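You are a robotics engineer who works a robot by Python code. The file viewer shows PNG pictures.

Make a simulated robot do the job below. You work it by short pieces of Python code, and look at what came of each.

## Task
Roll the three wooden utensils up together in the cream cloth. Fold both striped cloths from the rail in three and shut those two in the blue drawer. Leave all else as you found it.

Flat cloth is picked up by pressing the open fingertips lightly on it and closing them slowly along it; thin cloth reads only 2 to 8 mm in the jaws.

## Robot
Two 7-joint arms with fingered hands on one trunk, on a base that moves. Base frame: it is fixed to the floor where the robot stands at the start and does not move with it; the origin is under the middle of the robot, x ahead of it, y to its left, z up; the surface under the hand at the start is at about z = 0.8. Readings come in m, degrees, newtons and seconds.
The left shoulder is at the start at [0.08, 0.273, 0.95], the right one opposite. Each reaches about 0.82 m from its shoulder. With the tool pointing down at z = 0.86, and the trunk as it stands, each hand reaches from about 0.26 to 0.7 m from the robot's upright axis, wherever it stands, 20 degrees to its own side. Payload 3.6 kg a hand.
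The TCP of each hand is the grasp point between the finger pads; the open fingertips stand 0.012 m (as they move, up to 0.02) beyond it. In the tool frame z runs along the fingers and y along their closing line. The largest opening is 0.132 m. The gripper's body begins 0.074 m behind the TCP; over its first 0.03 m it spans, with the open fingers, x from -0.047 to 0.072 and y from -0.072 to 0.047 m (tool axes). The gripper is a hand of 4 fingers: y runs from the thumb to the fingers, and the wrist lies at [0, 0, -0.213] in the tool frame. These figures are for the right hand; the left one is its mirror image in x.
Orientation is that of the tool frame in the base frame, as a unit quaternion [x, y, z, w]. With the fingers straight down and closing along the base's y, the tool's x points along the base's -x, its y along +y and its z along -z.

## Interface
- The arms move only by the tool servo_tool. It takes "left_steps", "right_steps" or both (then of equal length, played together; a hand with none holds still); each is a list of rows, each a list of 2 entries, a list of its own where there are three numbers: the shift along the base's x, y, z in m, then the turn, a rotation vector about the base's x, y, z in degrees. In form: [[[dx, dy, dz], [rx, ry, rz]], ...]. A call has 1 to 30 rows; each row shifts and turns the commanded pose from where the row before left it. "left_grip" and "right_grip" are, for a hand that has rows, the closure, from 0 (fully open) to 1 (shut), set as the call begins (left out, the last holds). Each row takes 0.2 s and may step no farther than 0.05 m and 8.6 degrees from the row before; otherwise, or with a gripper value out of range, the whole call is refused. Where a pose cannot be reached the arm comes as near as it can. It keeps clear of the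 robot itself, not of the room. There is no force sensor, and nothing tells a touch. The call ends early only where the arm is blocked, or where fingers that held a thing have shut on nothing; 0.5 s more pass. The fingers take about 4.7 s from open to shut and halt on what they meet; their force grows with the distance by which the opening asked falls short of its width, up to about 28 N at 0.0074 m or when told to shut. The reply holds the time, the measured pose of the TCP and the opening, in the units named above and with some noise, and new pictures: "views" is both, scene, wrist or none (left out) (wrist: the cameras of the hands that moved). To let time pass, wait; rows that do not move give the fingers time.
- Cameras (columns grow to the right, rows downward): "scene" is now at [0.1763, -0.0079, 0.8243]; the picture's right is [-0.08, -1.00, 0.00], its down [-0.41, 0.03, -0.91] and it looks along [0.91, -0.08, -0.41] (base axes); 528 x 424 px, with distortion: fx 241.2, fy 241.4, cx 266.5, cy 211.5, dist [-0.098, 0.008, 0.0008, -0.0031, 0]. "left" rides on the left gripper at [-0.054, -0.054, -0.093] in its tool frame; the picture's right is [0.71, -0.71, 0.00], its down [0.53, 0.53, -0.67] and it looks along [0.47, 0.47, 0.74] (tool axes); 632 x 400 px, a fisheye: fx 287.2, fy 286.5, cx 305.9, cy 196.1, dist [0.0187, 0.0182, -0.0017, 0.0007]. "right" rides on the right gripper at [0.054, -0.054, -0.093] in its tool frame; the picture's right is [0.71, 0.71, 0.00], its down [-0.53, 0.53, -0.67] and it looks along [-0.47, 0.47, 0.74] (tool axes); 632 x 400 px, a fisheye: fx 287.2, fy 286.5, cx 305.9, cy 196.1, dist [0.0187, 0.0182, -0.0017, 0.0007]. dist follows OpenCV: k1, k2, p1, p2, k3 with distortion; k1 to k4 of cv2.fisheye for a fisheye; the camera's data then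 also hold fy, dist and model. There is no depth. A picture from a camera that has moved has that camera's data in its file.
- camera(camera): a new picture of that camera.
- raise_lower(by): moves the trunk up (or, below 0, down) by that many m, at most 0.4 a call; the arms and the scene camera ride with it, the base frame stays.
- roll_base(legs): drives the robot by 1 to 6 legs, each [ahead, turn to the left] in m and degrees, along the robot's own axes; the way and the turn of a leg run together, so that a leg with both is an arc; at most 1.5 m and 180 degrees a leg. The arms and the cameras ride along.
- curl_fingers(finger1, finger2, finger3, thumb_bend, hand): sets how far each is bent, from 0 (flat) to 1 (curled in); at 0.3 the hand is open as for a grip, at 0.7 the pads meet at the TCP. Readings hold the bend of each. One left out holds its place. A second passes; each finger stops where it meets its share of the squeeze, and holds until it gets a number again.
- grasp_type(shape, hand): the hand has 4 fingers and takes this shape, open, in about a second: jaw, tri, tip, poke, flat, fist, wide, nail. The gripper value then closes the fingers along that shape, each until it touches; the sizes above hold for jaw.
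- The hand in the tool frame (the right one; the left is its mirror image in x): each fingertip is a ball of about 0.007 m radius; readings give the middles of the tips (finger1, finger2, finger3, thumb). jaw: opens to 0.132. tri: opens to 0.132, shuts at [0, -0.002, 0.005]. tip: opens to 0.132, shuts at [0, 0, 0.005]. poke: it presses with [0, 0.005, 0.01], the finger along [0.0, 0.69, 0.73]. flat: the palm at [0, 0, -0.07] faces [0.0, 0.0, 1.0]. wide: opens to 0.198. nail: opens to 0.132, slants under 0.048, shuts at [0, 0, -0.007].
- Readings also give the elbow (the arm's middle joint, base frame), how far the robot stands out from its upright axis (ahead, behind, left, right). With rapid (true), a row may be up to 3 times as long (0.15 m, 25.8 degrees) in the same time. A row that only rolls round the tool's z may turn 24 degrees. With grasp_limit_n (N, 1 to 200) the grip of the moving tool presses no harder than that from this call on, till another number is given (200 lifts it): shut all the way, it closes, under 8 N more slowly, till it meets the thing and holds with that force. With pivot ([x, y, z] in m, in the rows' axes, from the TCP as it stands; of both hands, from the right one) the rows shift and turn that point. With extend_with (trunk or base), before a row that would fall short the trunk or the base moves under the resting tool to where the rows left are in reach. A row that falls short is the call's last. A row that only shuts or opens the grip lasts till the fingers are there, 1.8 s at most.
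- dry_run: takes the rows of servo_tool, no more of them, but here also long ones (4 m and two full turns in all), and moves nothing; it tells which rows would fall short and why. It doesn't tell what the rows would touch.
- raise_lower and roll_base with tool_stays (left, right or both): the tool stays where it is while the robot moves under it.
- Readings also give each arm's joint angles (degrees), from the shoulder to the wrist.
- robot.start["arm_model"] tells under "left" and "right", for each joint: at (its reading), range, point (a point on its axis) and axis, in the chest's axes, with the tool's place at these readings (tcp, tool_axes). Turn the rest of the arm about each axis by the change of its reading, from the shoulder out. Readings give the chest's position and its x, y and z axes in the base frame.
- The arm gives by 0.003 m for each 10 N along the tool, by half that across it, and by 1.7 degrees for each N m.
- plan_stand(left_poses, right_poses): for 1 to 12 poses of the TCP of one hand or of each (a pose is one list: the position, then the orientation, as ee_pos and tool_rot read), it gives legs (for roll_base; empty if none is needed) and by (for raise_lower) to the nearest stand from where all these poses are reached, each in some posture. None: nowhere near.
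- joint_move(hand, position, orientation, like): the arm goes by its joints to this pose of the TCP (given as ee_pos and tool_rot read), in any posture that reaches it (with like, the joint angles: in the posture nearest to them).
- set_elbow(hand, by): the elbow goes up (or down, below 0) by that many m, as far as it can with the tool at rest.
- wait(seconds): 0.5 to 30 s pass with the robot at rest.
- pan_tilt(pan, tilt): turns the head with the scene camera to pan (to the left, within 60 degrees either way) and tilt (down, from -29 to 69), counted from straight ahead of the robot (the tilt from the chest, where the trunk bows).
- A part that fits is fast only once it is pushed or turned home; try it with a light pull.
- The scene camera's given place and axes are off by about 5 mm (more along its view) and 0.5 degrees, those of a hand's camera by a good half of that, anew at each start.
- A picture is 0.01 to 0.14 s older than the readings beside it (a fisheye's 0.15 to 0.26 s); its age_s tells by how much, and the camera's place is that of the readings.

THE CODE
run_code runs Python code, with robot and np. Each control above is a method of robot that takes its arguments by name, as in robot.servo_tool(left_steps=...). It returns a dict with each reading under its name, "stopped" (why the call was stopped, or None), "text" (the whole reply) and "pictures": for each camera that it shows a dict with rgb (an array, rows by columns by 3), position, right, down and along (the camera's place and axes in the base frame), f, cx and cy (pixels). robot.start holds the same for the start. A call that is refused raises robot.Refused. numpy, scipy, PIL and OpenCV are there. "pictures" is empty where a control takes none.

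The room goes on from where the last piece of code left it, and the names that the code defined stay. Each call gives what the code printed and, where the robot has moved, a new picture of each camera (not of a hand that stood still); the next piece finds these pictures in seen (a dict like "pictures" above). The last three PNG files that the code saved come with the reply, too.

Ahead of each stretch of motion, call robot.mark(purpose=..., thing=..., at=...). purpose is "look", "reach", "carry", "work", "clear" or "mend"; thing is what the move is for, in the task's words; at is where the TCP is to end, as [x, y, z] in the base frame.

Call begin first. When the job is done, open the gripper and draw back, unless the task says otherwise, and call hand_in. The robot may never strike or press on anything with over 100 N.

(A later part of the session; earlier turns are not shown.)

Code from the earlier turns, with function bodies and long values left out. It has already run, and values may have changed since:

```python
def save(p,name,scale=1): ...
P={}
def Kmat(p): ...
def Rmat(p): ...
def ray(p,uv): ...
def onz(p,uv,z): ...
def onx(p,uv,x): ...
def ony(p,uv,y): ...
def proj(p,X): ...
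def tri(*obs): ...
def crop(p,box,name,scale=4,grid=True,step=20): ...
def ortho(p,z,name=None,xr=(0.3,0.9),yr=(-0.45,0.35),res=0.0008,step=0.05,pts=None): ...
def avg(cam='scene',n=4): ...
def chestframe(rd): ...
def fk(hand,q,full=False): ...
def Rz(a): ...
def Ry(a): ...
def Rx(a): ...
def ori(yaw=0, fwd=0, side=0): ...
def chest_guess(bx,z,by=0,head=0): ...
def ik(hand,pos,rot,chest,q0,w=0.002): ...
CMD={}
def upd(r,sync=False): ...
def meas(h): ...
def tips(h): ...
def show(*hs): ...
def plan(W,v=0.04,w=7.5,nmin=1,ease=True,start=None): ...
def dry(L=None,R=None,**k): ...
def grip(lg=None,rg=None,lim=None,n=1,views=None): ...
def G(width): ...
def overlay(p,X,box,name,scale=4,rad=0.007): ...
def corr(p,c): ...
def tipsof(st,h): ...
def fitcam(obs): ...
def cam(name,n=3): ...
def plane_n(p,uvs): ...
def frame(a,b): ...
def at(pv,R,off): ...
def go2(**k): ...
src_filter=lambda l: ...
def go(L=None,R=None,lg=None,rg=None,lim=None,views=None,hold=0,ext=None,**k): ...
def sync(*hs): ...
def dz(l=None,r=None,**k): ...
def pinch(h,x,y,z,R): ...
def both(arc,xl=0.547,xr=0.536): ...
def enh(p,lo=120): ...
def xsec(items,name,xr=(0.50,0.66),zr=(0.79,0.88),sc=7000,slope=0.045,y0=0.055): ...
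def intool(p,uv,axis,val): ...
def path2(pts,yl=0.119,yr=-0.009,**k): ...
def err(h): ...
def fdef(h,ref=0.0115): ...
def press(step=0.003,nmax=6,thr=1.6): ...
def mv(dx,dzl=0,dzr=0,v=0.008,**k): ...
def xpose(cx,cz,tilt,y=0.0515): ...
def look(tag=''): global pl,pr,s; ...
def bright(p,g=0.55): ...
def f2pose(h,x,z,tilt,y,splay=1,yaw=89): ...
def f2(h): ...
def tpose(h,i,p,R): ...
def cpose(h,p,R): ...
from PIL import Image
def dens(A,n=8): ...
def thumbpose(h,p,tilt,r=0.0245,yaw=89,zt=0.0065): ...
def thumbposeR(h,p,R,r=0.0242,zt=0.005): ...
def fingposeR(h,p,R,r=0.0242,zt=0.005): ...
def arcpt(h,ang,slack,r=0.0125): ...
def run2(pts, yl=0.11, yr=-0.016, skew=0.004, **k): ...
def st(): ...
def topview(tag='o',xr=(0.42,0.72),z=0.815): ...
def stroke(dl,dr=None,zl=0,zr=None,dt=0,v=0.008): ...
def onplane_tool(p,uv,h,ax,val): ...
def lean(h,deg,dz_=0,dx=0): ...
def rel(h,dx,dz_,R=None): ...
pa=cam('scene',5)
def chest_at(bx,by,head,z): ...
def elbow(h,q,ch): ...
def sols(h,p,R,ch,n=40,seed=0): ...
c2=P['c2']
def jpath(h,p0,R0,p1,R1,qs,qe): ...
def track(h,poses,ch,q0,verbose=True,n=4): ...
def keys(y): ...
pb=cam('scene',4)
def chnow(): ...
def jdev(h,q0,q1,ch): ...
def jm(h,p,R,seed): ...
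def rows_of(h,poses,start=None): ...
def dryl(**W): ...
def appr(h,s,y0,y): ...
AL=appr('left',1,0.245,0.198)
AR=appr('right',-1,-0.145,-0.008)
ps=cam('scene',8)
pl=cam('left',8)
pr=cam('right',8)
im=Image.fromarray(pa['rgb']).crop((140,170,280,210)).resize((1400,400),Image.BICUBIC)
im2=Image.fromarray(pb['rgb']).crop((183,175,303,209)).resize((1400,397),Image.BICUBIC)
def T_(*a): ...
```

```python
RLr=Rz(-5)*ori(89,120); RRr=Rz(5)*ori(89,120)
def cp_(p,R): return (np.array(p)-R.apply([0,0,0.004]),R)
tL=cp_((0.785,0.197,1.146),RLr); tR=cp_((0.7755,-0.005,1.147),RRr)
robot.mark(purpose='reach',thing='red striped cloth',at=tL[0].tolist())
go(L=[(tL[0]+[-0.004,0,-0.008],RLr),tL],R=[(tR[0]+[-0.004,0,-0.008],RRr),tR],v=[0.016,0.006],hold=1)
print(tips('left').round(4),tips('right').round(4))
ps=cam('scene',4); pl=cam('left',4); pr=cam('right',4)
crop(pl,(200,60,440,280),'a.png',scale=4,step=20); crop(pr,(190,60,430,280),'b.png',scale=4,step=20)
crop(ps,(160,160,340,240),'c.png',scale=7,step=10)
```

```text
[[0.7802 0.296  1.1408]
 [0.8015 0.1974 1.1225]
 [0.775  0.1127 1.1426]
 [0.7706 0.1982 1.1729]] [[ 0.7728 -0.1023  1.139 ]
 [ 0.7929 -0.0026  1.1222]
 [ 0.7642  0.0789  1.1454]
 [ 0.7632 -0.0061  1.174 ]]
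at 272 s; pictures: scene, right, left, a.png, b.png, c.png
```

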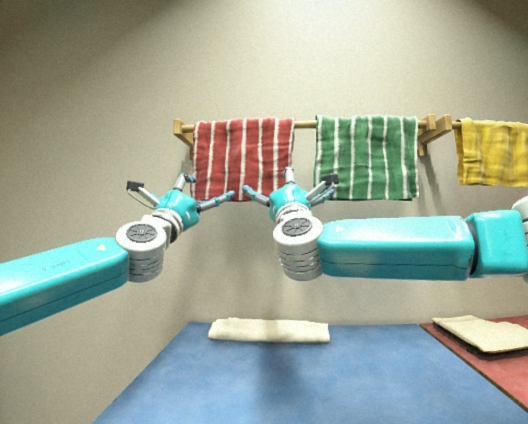

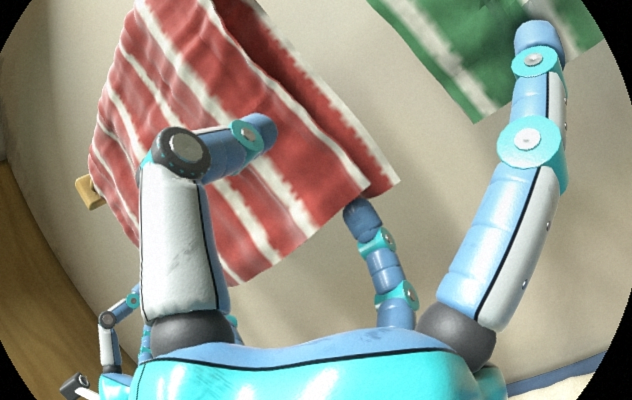

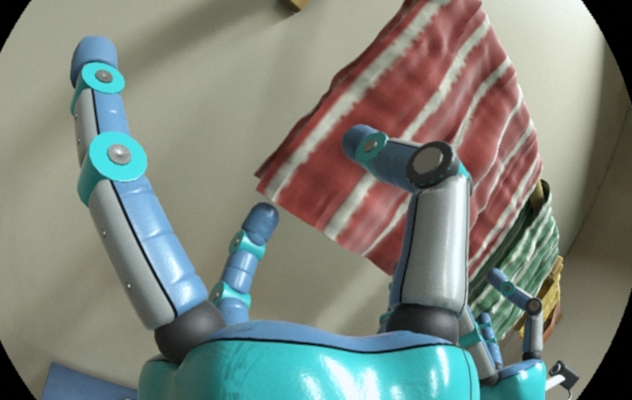

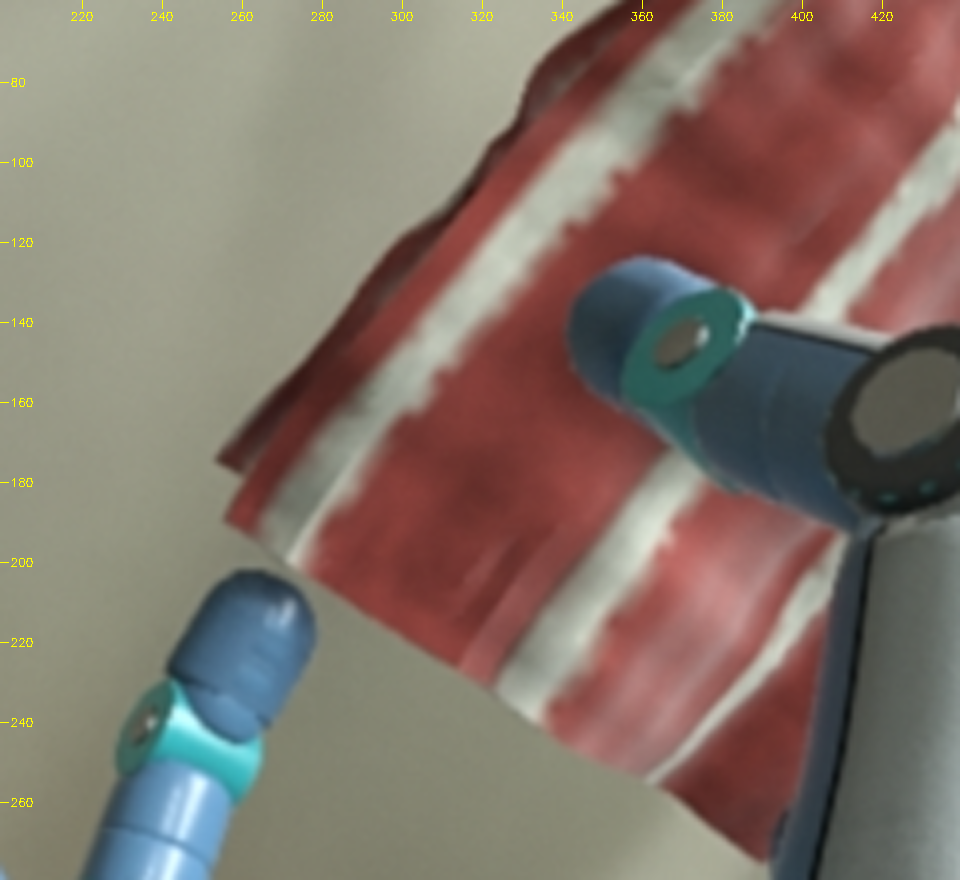

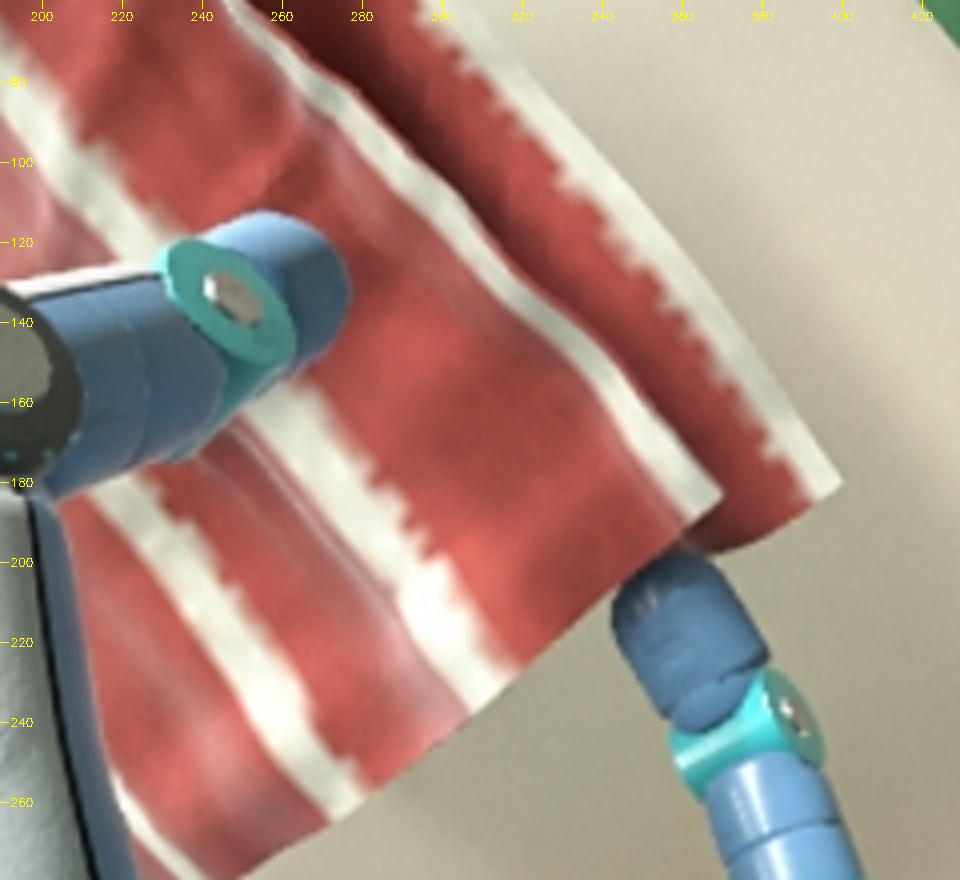

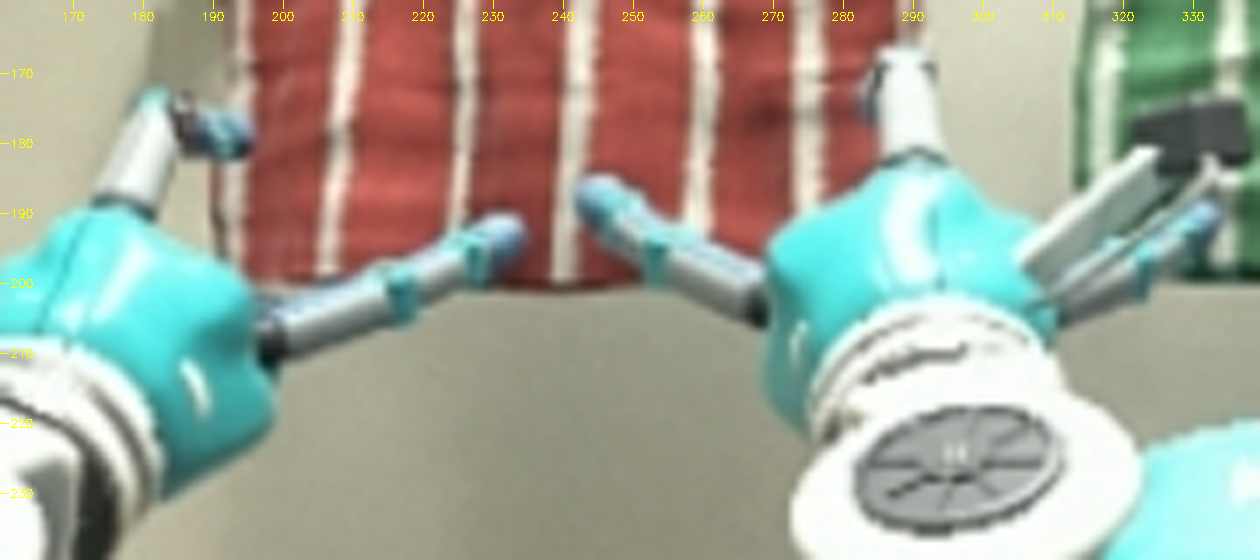

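```python
L0=P['L_red']; R0_=P['R_red']
print('L front corner',T_((L0,(270.5,118)),(pl,(255.5,189.5))))
print('L front s1',T_((L0,(281,125)),(pl,(269.5,198))))
print('L front s2',T_((L0,(327,158)),(pl,(329.5,236.5))))
print('L back corner',T_((L0,(268,113)),(pl,(253.5,174.5))))
print('R front corner',T_((R0_,(339.5,112.5)),(pr,(370,183))))
print('R front s6',T_((R0_,(296.5,157)),(pr,(313,233))))
print('R back corner',T_((R0_,(367,117.5)),(pr,(400.5,180))))
for h,p in(('left',pl),('right',pr)):
    T=tips(h); print(h,[np.round(proj(p,t),1).tolist() for t in(T[1],T[3])])
```

```text
L front corner (array([0.8024, 0.2095, 1.1302]), array([0.0008, 0.0008]))
L front s1 (array([0.8   , 0.2019, 1.1307]), array([0.0008, 0.0008]))
L front s2 (array([0.7876, 0.168 , 1.1322]), array([0.001, 0.001]))
L back corner (array([0.8216, 0.2073, 1.1339]), array([0.0007, 0.0007]))
R front corner (array([ 0.7905, -0.0181,  1.1315]), array([0., 0.]))
R front s6 (array([0.783 , 0.0182, 1.128 ]), array([0.0001, 0.0001]))
R back corner (array([ 0.8132, -0.0232,  1.1205]), array([0.0003, 0.0003]))
left [[264.1, 214.4], [359.2, 144.0]]
right [[358.1, 213.5], [260.6, 136.9]]
at 272 s; pictures: none, as the robot has not moved
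```

```python
robot.mark(purpose='reach',thing='red striped cloth',at=(CMD['left'][0]+[0.009,0,0.004]).tolist())
go(L=[(CMD['left'][0]+[0.009,-0.001,0.004],None)],R=[(CMD['right'][0]+[0.007,0,0.002],None)],v=0.005,hold=1)
upd(robot.curl_fingers(finger2=0.8,thumb_bend=0.8,hand='left'))
upd(robot.curl_fingers(finger2=0.8,thumb_bend=0.8,hand='right'))
show('left','right')
ps=cam('scene',3); pl=cam('left',3); pr=cam('right',3)
crop(pl,(200,60,440,280),'a.png',scale=4,step=20); crop(pr,(190,60,430,280),'b.png',scale=4,step=20)
```

```text
left pos [0.7914 0.1965 1.148 ] err mm [0.9 0.2 0. ] deg [-0.  -0.1  0.2] w 0.0832 fingers bend [0.04, 0.68, 0.18, 0.73] 
   q [57.7, 22.6, -37.1, 71.6, -74.3, -33.1, -68.2] elbow [0.364, 0.3598, 0.993] 
   tips(tool) [[-0.0979, -0.0001, -0.0109], [0.0, 0.0126, 0.0018], [0.0852, 0.0002, -0.0009], [-0.0004, -0.0005, -0.0005]]
right pos [ 0.7792 -0.0047  1.1469] err mm [ 0.2  0.6 -0.1] deg [-0.2 -0.1 -0.1] w 0.0826 fingers bend [0.05, 0.69, 0.19, 0.71] 
   q [73.1, 23.4, -67.1, 73.5, -49.9, -67.7, -73.2] elbow [0.46, -0.2769, 1.059] 
   tips(tool) [[0.0972, -0.0005, -0.0109], [-0.0001, 0.0116, 0.0027], [-0.0841, 0.0005, -0.0015], [-0.0002, -0.0018, 0.0007]]
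t 276.2 stopped None chest [0.0917, -0.0038, 1.1301] base [0.0841, -0.0058, 5.3]
at 277 s; pictures: scene, right, left, a.png, b.png
```

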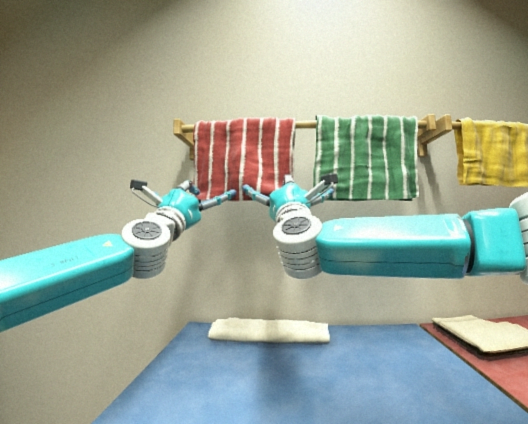

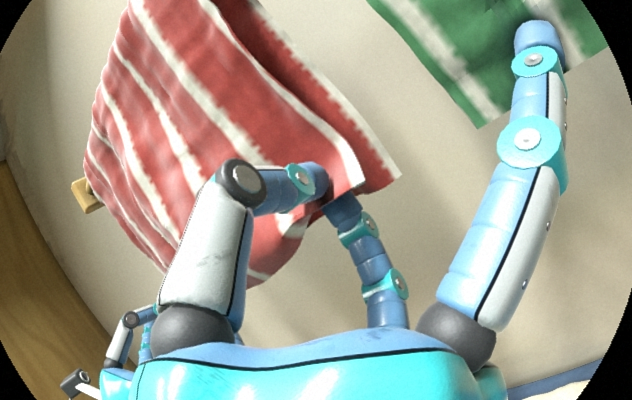

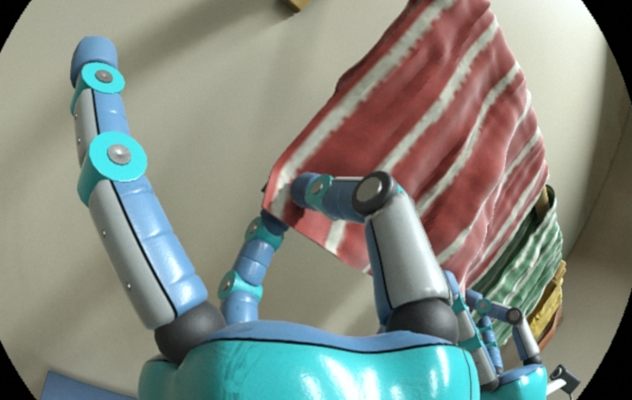

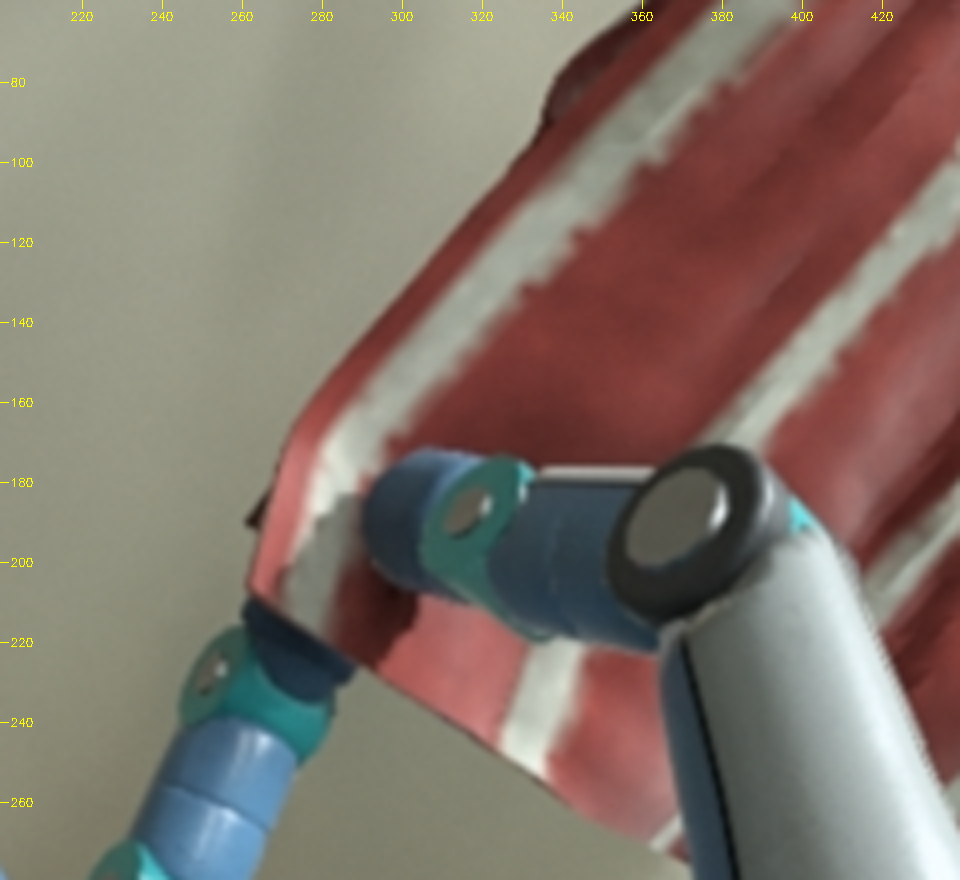

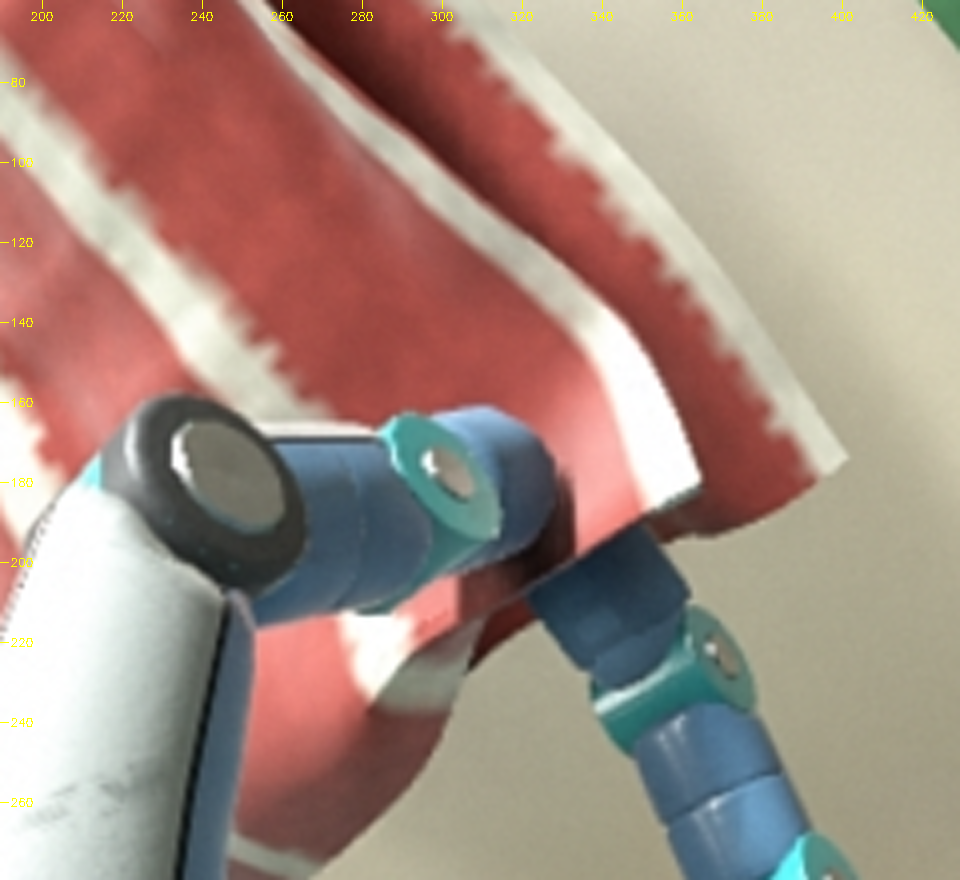

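```python
def two(pts,yl,yr,yaw=0,inw=5,dxr=0):
    L=[cp_((x,yl,z),Rz(-inw)*ori(89+yaw,t)) for x,z,t in pts]; R=[cp_((x+dxr,yr,z),Rz(inw)*ori(89+yaw,t)) for x,z,t in pts]
    return dict(L=L,R=R)
W1=two([(0.755,1.152,120),(0.69,1.195,118),(0.645,1.27,116),(0.615,1.37,115)],0.1975,-0.0055,dxr=-0.006)
W2=two([(0.595,1.47,114),(0.58,1.57,113)],0.1975,-0.0055,dxr=-0.005)
print(dryl(left=W1['L']+W2['L'],right=W1['R']+W2['R']))
robot.mark(purpose='carry',thing='red striped cloth',at=W2['L'][-1][0].tolist())
go(**W1,v=0.025)
show('left','right')
```

```text
every row is in reach
left pos [0.6122 0.1981 1.3687] err mm [0.8 0.3 0.4] deg [-0.2 -0.3 -0.1] w 0.0832 fingers bend [0.04, 0.68, 0.18, 0.73] 
   q [72.1, 43.6, -30.4, 120.1, -5.6, -67.1, -119.8] elbow [0.3651, 0.4432, 1.111] 
   tips(tool) [[-0.0979, -0.0001, -0.0109], [0.0, 0.0126, 0.0018], [0.0852, 0.0002, -0.0009], [-0.0004, -0.0005, -0.0005]]
right pos [ 0.6062 -0.0055  1.3684] err mm [0.8 0.3 0.1] deg [ 0.1 -0.1 -0.3] w 0.0826 fingers bend [0.05, 0.69, 0.19, 0.71] 
   q [88.8, 29.0, -47.9, 112.7, -18.2, -92.7, -115.2] elbow [0.472, -0.28, 1.165] 
   tips(tool) [[0.0972, -0.0005, -0.0109], [-0.0001, 0.0116, 0.0027], [-0.0841, 0.0005, -0.0015], [0.0001, -0.0012, 0.0015]]
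t 279.7 stopped None chest [0.0916, -0.0038, 1.1314] base [0.0841, -0.0058, 5.3]
at 280 s; pictures: scene, right, left
```

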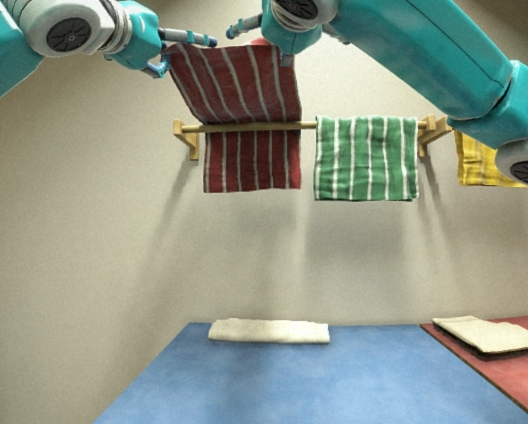

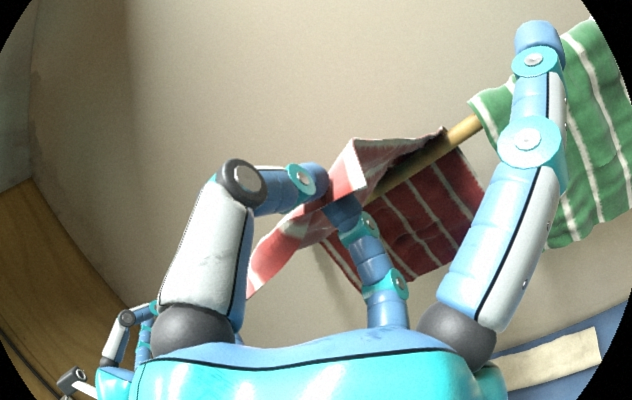

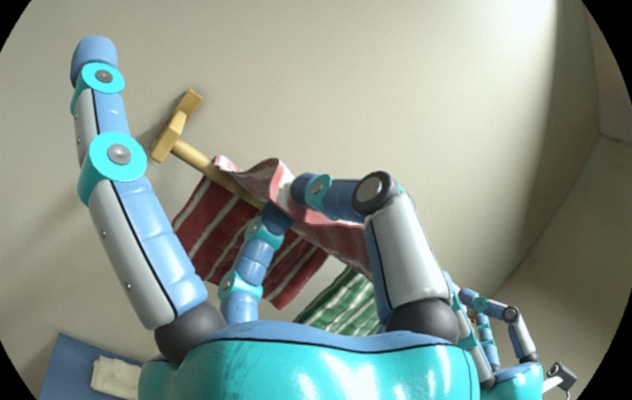

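```python
go(**W2,v=0.025,hold=3)
show('left','right')
ps=cam('scene',1)
```

```text
left pos [0.5769 0.1982 1.5693] err mm [0.6 0.4 0.9] deg [-0.   0.1 -0.2] w 0.0832 fingers bend [0.04, 0.68, 0.18, 0.73] 
   q [102.4, 44.6, -25.0, 98.2, 20.4, -72.0, -134.7] elbow [0.365, 0.403, 1.2679] 
   tips(tool) [[-0.0979, -0.0001, -0.0109], [0.0, 0.0126, 0.0018], [0.0852, 0.0002, -0.0009], [-0.0004, -0.0005, -0.0005]]
right pos [ 0.5724 -0.0052  1.5687] err mm [1.1 0.6 0.3] deg [ 0.1 -0.1 -0.2] w 0.0826 fingers bend [0.05, 0.69, 0.19, 0.72] 
   q [114.1, 27.4, -34.9, 89.7, 1.9, -88.6, -128.7] elbow [0.4343, -0.2379, 1.3029] 
   tips(tool) [[0.0972, -0.0005, -0.0109], [-0.0001, 0.0116, 0.0027], [-0.0841, 0.0005, -0.0015], [0.0001, -0.0012, 0.0015]]
t 282.8 stopped None chest [0.0914, -0.0038, 1.1322] base [0.0841, -0.0058, 5.3]
at 283 s; pictures: scene, right, left
```

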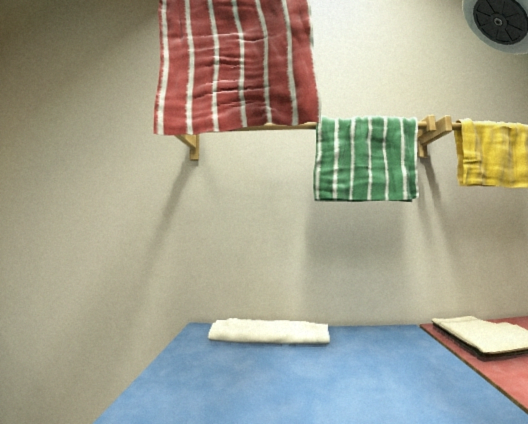

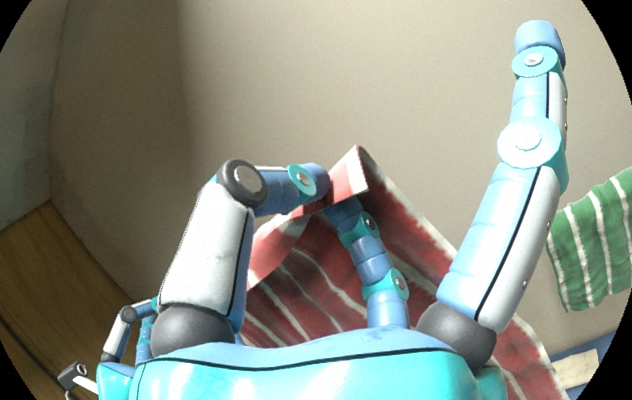

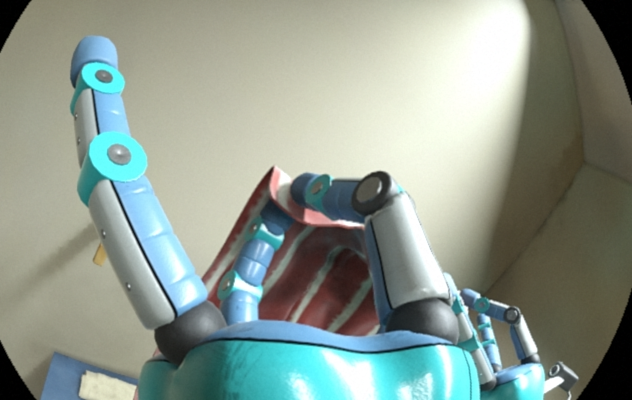

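```python
import time
out=[]
for i in range(4):
    r=robot.camera(camera='scene'); p=cam('scene',1); rgb=p['rgb'].astype(int)
    m=(rgb[...,0]-rgb[...,1]>35); m[150:]=0; m[:,400:]=0
    ys,xs=np.nonzero(m); out.append((r.get('time_s'),ys.max(),xs.min(),xs.max()))
print(out)
ps=cam('scene',2); pr=cam('right',2)
crop(ps,(130,90,350,170),'a.png',scale=6,step=10); crop(pr,(460,280,620,400),'b.png',scale=6,step=10)
print(ps['position'],tips('left')[[1,3]].mean(0),tips('right')[[1,3]].mean(0))
```

```text
[(None, np.int64(137), np.int64(157), np.int64(318)), (None, np.int64(137), np.int64(157), np.int64(318)), (None, np.int64(137), np.int64(157), np.int64(317)), (None, np.int64(137), np.int64(157), np.int64(317))]
[0.2526 0.0076 1.0828] [0.5799 0.1982 1.564 ] [ 0.5764 -0.0048  1.5647]
at 287 s; pictures: a.png, b.png
```

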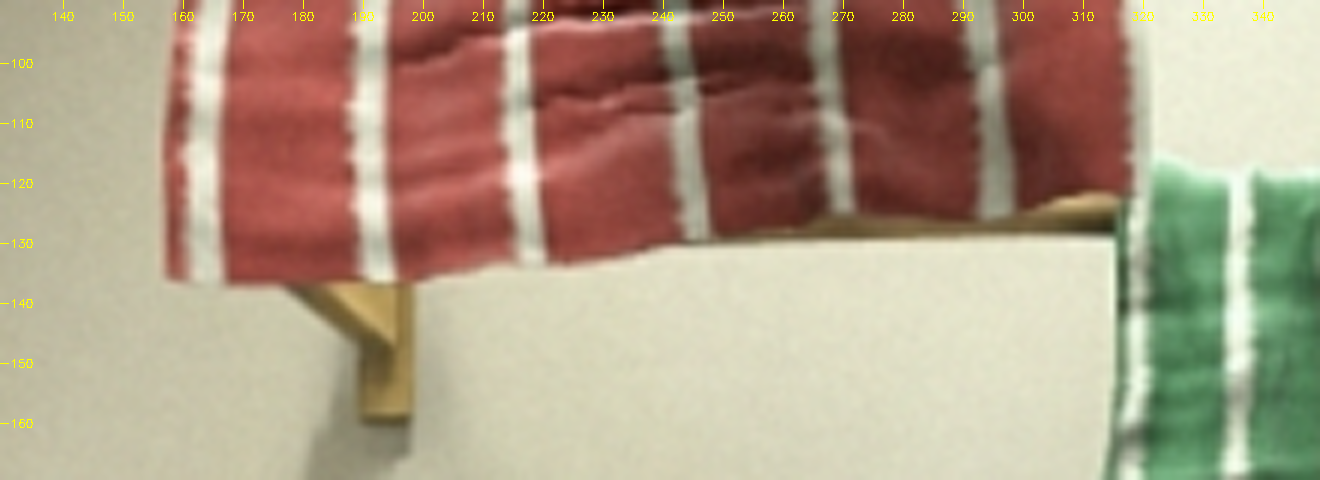

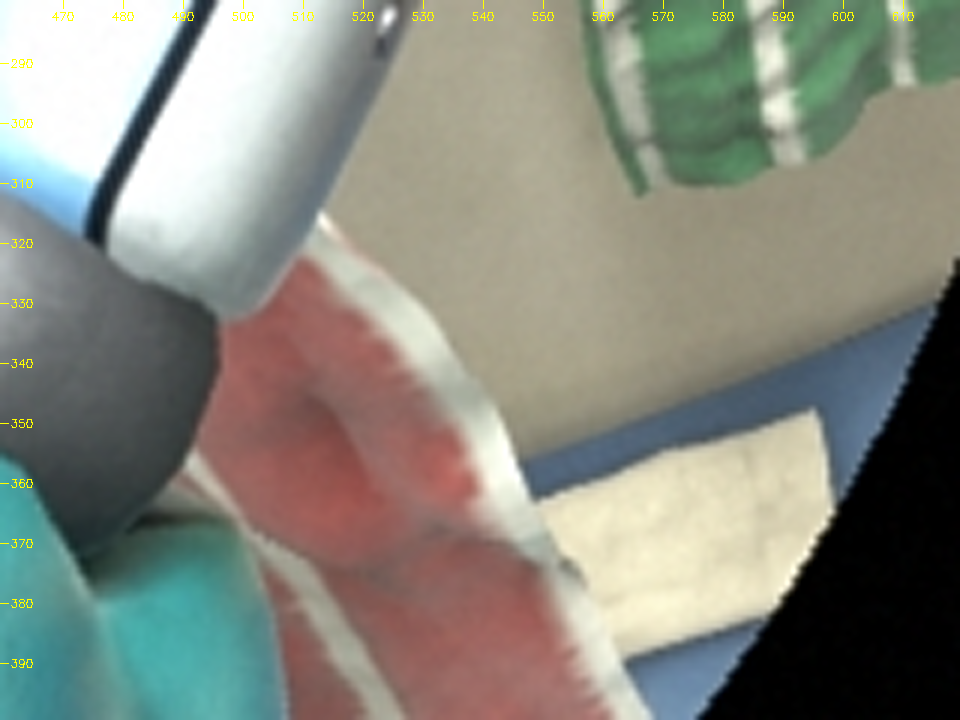

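```python
for x in(0.57,0.58,0.59,0.60,0.61):
    a=onx(ps,(157,136),x); b=onx(ps,(321,123),x); m=onx(ps,(245,129.5),x); print(x,a.round(3),m.round(3),b.round(3),round(np.linalg.norm(a-b),3))
```

```text
0.57 [0.57  0.177 1.2  ] [0.57  0.052 1.205] [ 0.57  -0.051  1.213] 0.228
0.58 [0.58  0.182 1.204] [0.58  0.053 1.209] [ 0.58  -0.053  1.217] 0.235
0.59 [0.59  0.187 1.208] [0.59  0.055 1.213] [ 0.59  -0.055  1.222] 0.242
0.6 [0.6   0.192 1.211] [0.6   0.056 1.217] [ 0.6   -0.056  1.226] 0.249
0.61 [0.61  0.198 1.215] [0.61  0.058 1.221] [ 0.61  -0.058  1.23 ] 0.256
at 287 s; pictures: none, as the robot has not moved
```

```python
def two2(pts,yc,half=0.1015):
    # pts: x,z,tilt,inward yaw,roll,dy
    L=[cp_((x,yc+dy+half,z),Rz(-iw)*ori(89+ro,t)) for x,z,t,iw,ro,dy in pts]; R=[cp_((x-0.004,yc+dy-half,z-0.003),Rz(iw)*ori(89+ro,t)) for x,z,t,iw,ro,dy in pts]
    return dict(L=L,R=R)
W3=two2([(0.63,1.42,98,5,0,0.004),(0.685,1.26,76,4,0,0.008),(0.692,1.185,64,4,0,0.008),(0.66,1.15,57,3,0,0.008),(0.60,1.098,46,2,0,0.006),(0.54,1.04,34,1,0,0.004)],0.096)
W4=two2([(0.425,0.925,8,0,-2,0),(0.45,0.885,-5,0,-3,0),(0.535,0.825,-25,0,-4,0),(0.655,0.815,0,0,-6,0)],0.096)
print(dryl(left=W3['L']+W4['L'],right=W3['R']+W4['R']))
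```

```text
every row is in reach
at 287 s; pictures: scene
```

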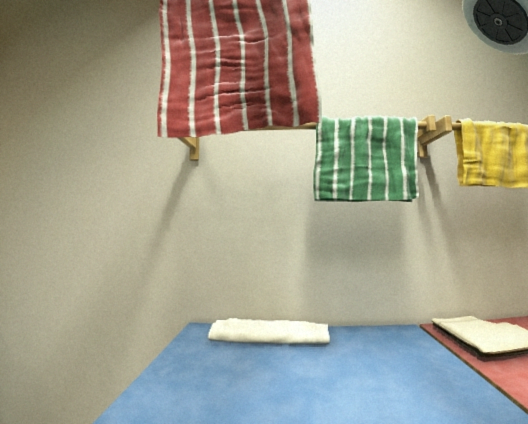

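```python
robot.mark(purpose='work',thing='red striped cloth (fold in three)',at=W3['L'][-1][0].tolist())
upd(robot.pan_tilt(pan=4,tilt=33))
go(**W3,v=[0.03,0.028,0.018,0.016,0.018,0.018],w=6)
show('left','right')
ps=cam('scene',2); pl=cam('left',2); pr=cam('right',2)
ortho(pl,0.803,'o1.png',xr=(0.40,0.80),yr=(-0.12,0.28),res=0.0006,step=0.04)
ortho(pr,0.799,'o2.png',xr=(0.40,0.80),yr=(-0.12,0.28),res=0.0006,step=0.04)
```

```text
left pos [0.5385 0.2015 1.0442] err mm [ 0.7 -0.   0.9] deg [ 0.1  0.1 -0.2] w 0.0832 fingers bend [0.04, 0.68, 0.18, 0.74] 
   q [75.1, 51.4, -46.7, 123.7, 63.9, -100.0, -109.2] elbow [0.3501, 0.4692, 1.128] 
   tips(tool) [[-0.0979, -0.0001, -0.0109], [-0.0001, 0.0136, 0.0028], [0.0852, 0.0002, -0.0009], [-0.0005, 0.0013, 0.0]]
right pos [ 0.5343 -0.0011  1.0405] err mm [0.5 0.4 0.2] deg [-0.1 -0.1  0.1] w 0.0826 fingers bend [0.05, 0.68, 0.19, 0.72] 
   q [87.3, 28.0, -56.8, 113.1, 59.6, -111.7, -83.3] elbow [0.473, -0.2761, 1.1431] 
   tips(tool) [[0.0972, -0.0005, -0.0109], [-0.0003, 0.0131, 0.0016], [-0.0841, 0.0005, -0.0015], [-0.0008, 0.0007, -0.0001]]
t 294.3 stopped None chest [0.0921, -0.0038, 1.1249] base [0.0841, -0.0058, 5.3]
at 295 s; pictures: scene, right, left, o1.png, o2.png
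```

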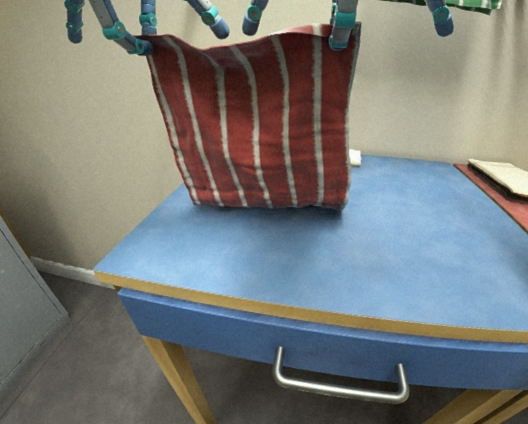

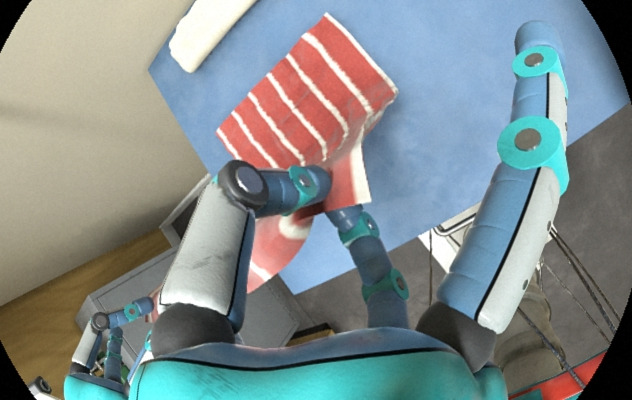

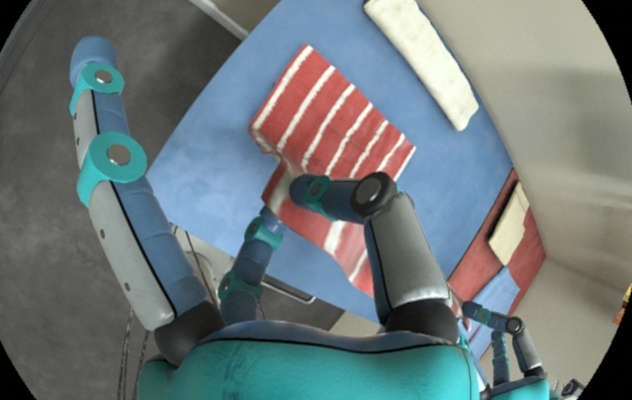

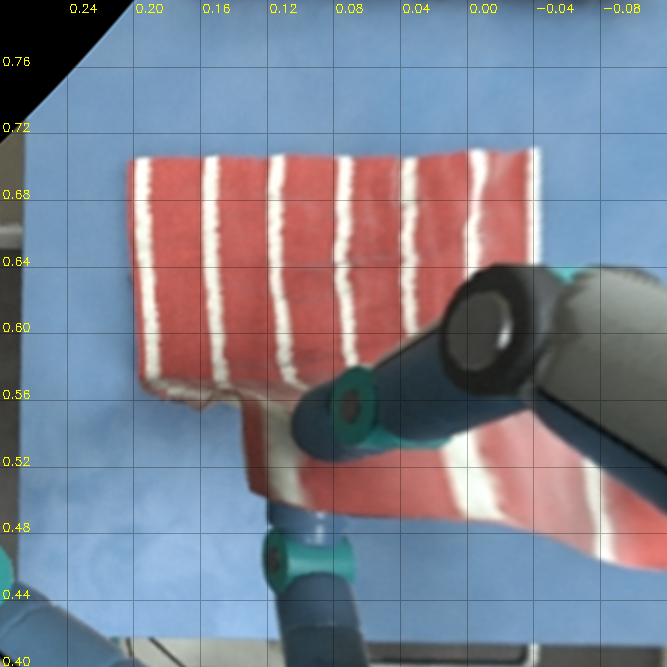

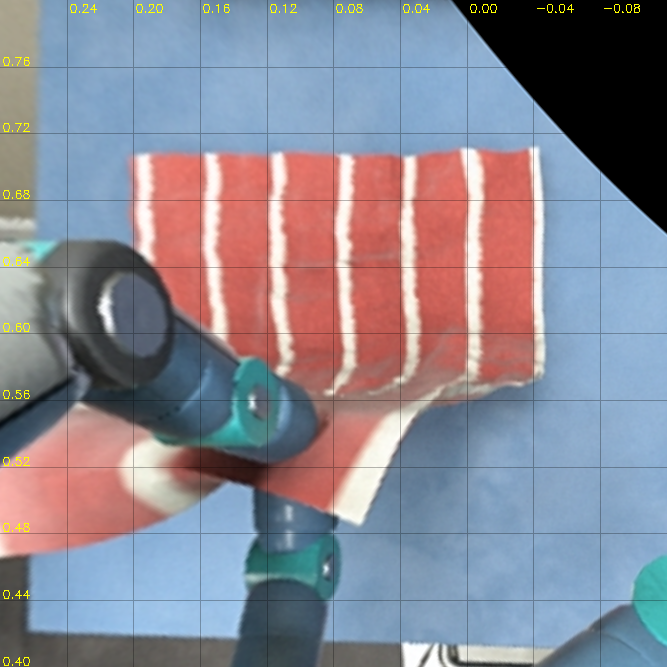

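```python
W4=two2([(0.475,1.025,24,0,-1,0.008),(0.438,0.975,14,0,-2,0.002),(0.425,0.925,4,0,-2,0)],0.081,half=0.1065)
print(dry(**W4)['text'][:50])
robot.mark(purpose='work',thing='red striped cloth (fold in three)',at=W4['L'][-1][0].tolist())
go(**W4,v=0.018,w=5)
show('left','right')
ps=cam('scene',2); pl=cam('left',2); pr=cam('right',2)
ortho(pl,0.803,'o1.png',xr=(0.36,0.76),yr=(-0.12,0.28),res=0.0006,step=0.04)
ortho(pr,0.799,'o2.png',xr=(0.36,0.76),yr=(-0.12,0.28),res=0.0006,step=0.04)
```

```text
rows 7 every row is in reach
left fingertips at the last pose, as now bent (base frame): [[0.43, 0.286, 0.941], [0.413, 0.188, 0.926], [0.421, 0.103, 0.931], [0.424, 0.188, 0.93]]
right fingertips at the last pose, as now bent (base frame): [[0.416, -0.122, 0.937], [0.409, -0.025, 0.924], [0.426, 0.059, 0.928], [0.421, -0.025, 0.927]]
every row is in reach
left fingertips at the last 
left pos [0.4253 0.1876 0.9294] err mm [0.6 0.1 0.4] deg [-0.2 -0.3 -0.2] w 0.0832 fingers bend [0.03, 0.67, 0.18, 0.74] 
   q [73.4, 51.4, -61.5, 127.5, 83.9, -95.4, -99.8] elbow [0.3481, 0.4689, 1.114] 
   tips(tool) [[-0.0979, -0.0001, -0.0109], [0.0001, 0.0147, 0.0029], [0.0852, 0.0002, -0.0009], [-0.0005, 0.0014, -0.0006]]
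right pos [ 0.4209 -0.0252  0.9265] err mm [0.2 0.3 0.5] deg [ 0.  -0.2  0.2] w 0.0826 fingers bend [0.05, 0.68, 0.19, 0.73] 
   q [84.4, 33.2, -70.2, 120.3, 84.4, -93.6, -68.3] elbow [0.4711, -0.3071, 1.1301] 
   tips(tool) [[0.0972, -0.0005, -0.0109], [-0.0002, 0.0139, 0.0031], [-0.0841, 0.0005, -0.0015], [-0.0008, 0.0007, -0.0001]]
t 297.7 stopped None chest [0.0921, -0.0038, 1.1261] base [0.0841, -0.0058, 5.3]
at 298 s; pictures: scene, right, left, o1.png, o2.png
```

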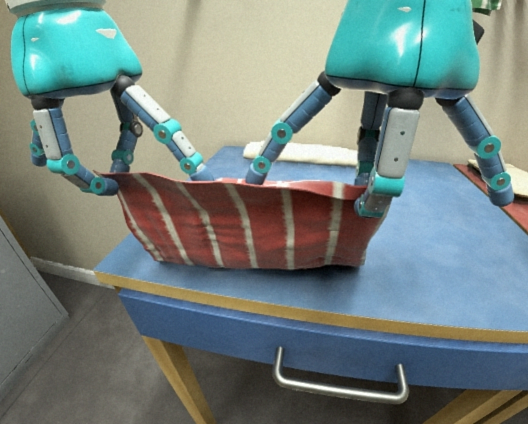

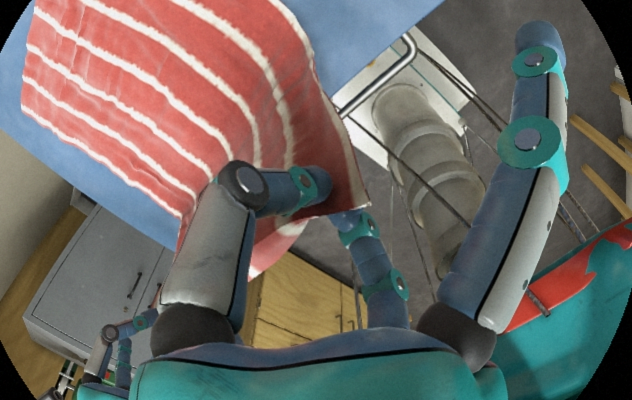

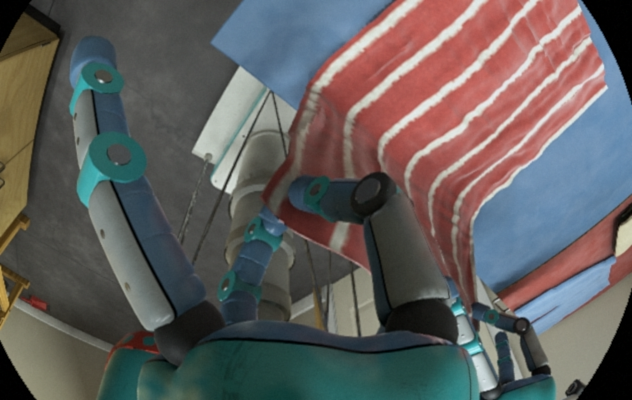

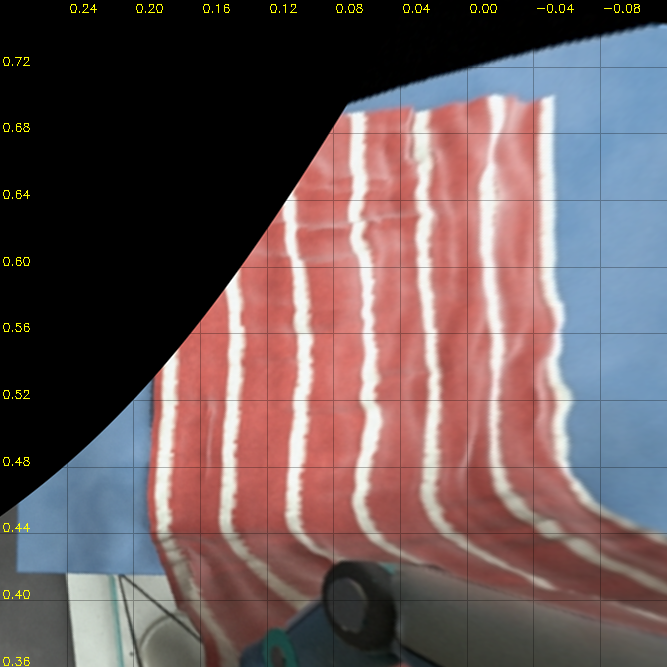

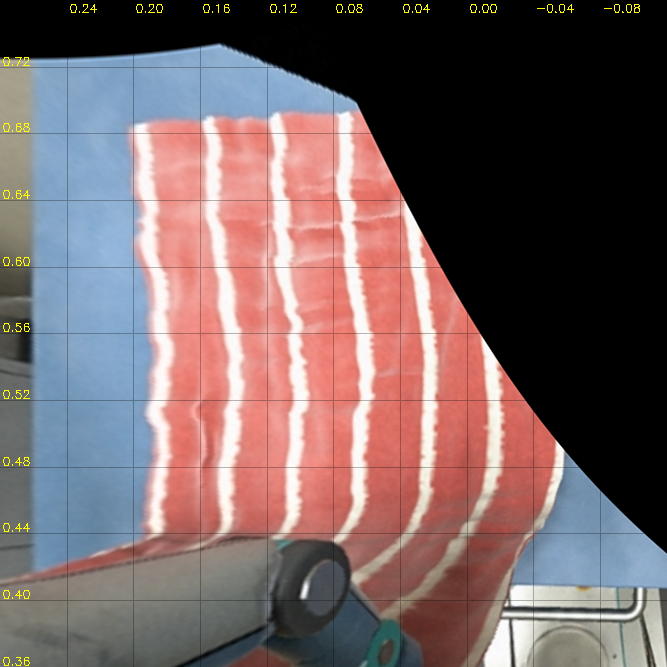

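```python
def pair(pts):
    # pts: (xl,yl,xr,yr,z,tilt,roll)
    return dict(L=[cp_((xl,yl,z),ori(89+ro,t)) for xl,yl,xr,yr,z,t,ro in pts],R=[cp_((xr,yr,z-0.004),ori(89+ro,t)) for xl,yl,xr,yr,z,t,ro in pts])
W5=pair([(0.458,0.182,0.468,-0.032,0.902,-6,-2),(0.502,0.178,0.519,-0.037,0.862,-17,-3),(0.533,0.177,0.553,-0.038,0.826,-26,-4)])
print(dry(**W5)['text'][:50])
robot.mark(purpose='work',thing='red striped cloth (fold in three)',at=W5['L'][-1][0].tolist())
go(**W5,v=0.016,w=5)
show('left','right')
ps=cam('scene',2); pl=cam('left',2); pr=cam('right',2)
ortho(ps,0.805,'o0.png',xr=(0.38,0.74),yr=(-0.12,0.26),res=0.0005,step=0.02)
```

```text
rows 6 every row is in reach
left fingertips at the last pose, as now bent (base frame): [[0.548, 0.275, 0.837], [0.522, 0.179, 0.834], [0.529, 0.093, 0.835], [0.535, 0.177, 0.832]]
right fingertips at the last pose, as now bent (base frame): [[0.553, -0.134, 0.84], [0.543, -0.037, 0.829], [0.563, 0.046, 0.824], [0.556, -0.038, 0.826]]
every row is in reach
left fingertips at the last 
left pos [0.5357 0.1773 0.8308] err mm [0.9 0.3 1.2] deg [ 0.  -0.1  0.1] w 0.0832 fingers bend [0.03, 0.67, 0.18, 0.75] 
   q [74.0, 25.8, -68.7, 61.0, 94.3, -102.8, -141.5] elbow [0.397, 0.349, 1.0622] 
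   tips(tool) [[-0.0979, -0.0001, -0.0109], [0.0001, 0.0147, 0.0029], [0.0852, 0.0002, -0.0009], [0.0005, 0.0023, -0.0011]]
right pos [ 0.5552 -0.0374  0.8258] err mm [0.4 0.6 0.2] deg [ 0.1  0.1 -0. ] w 0.0826 fingers bend [0.05, 0.68, 0.19, 0.73] 
   q [75.8, 20.1, -70.2, 55.9, 98.4, -97.8, -119.7] elbow [0.4609, -0.2549, 1.062] 
   tips(tool) [[0.0972, -0.0005, -0.0109], [-0.0002, 0.0139, 0.0031], [-0.0841, 0.0005, -0.0015], [-0.0005, 0.0012, -0.0001]]
t 301.1 stopped None chest [0.0923, -0.004, 1.1261] base [0.0841, -0.0058, 5.3]
at 301 s; pictures: scene, right, left, o0.png
```

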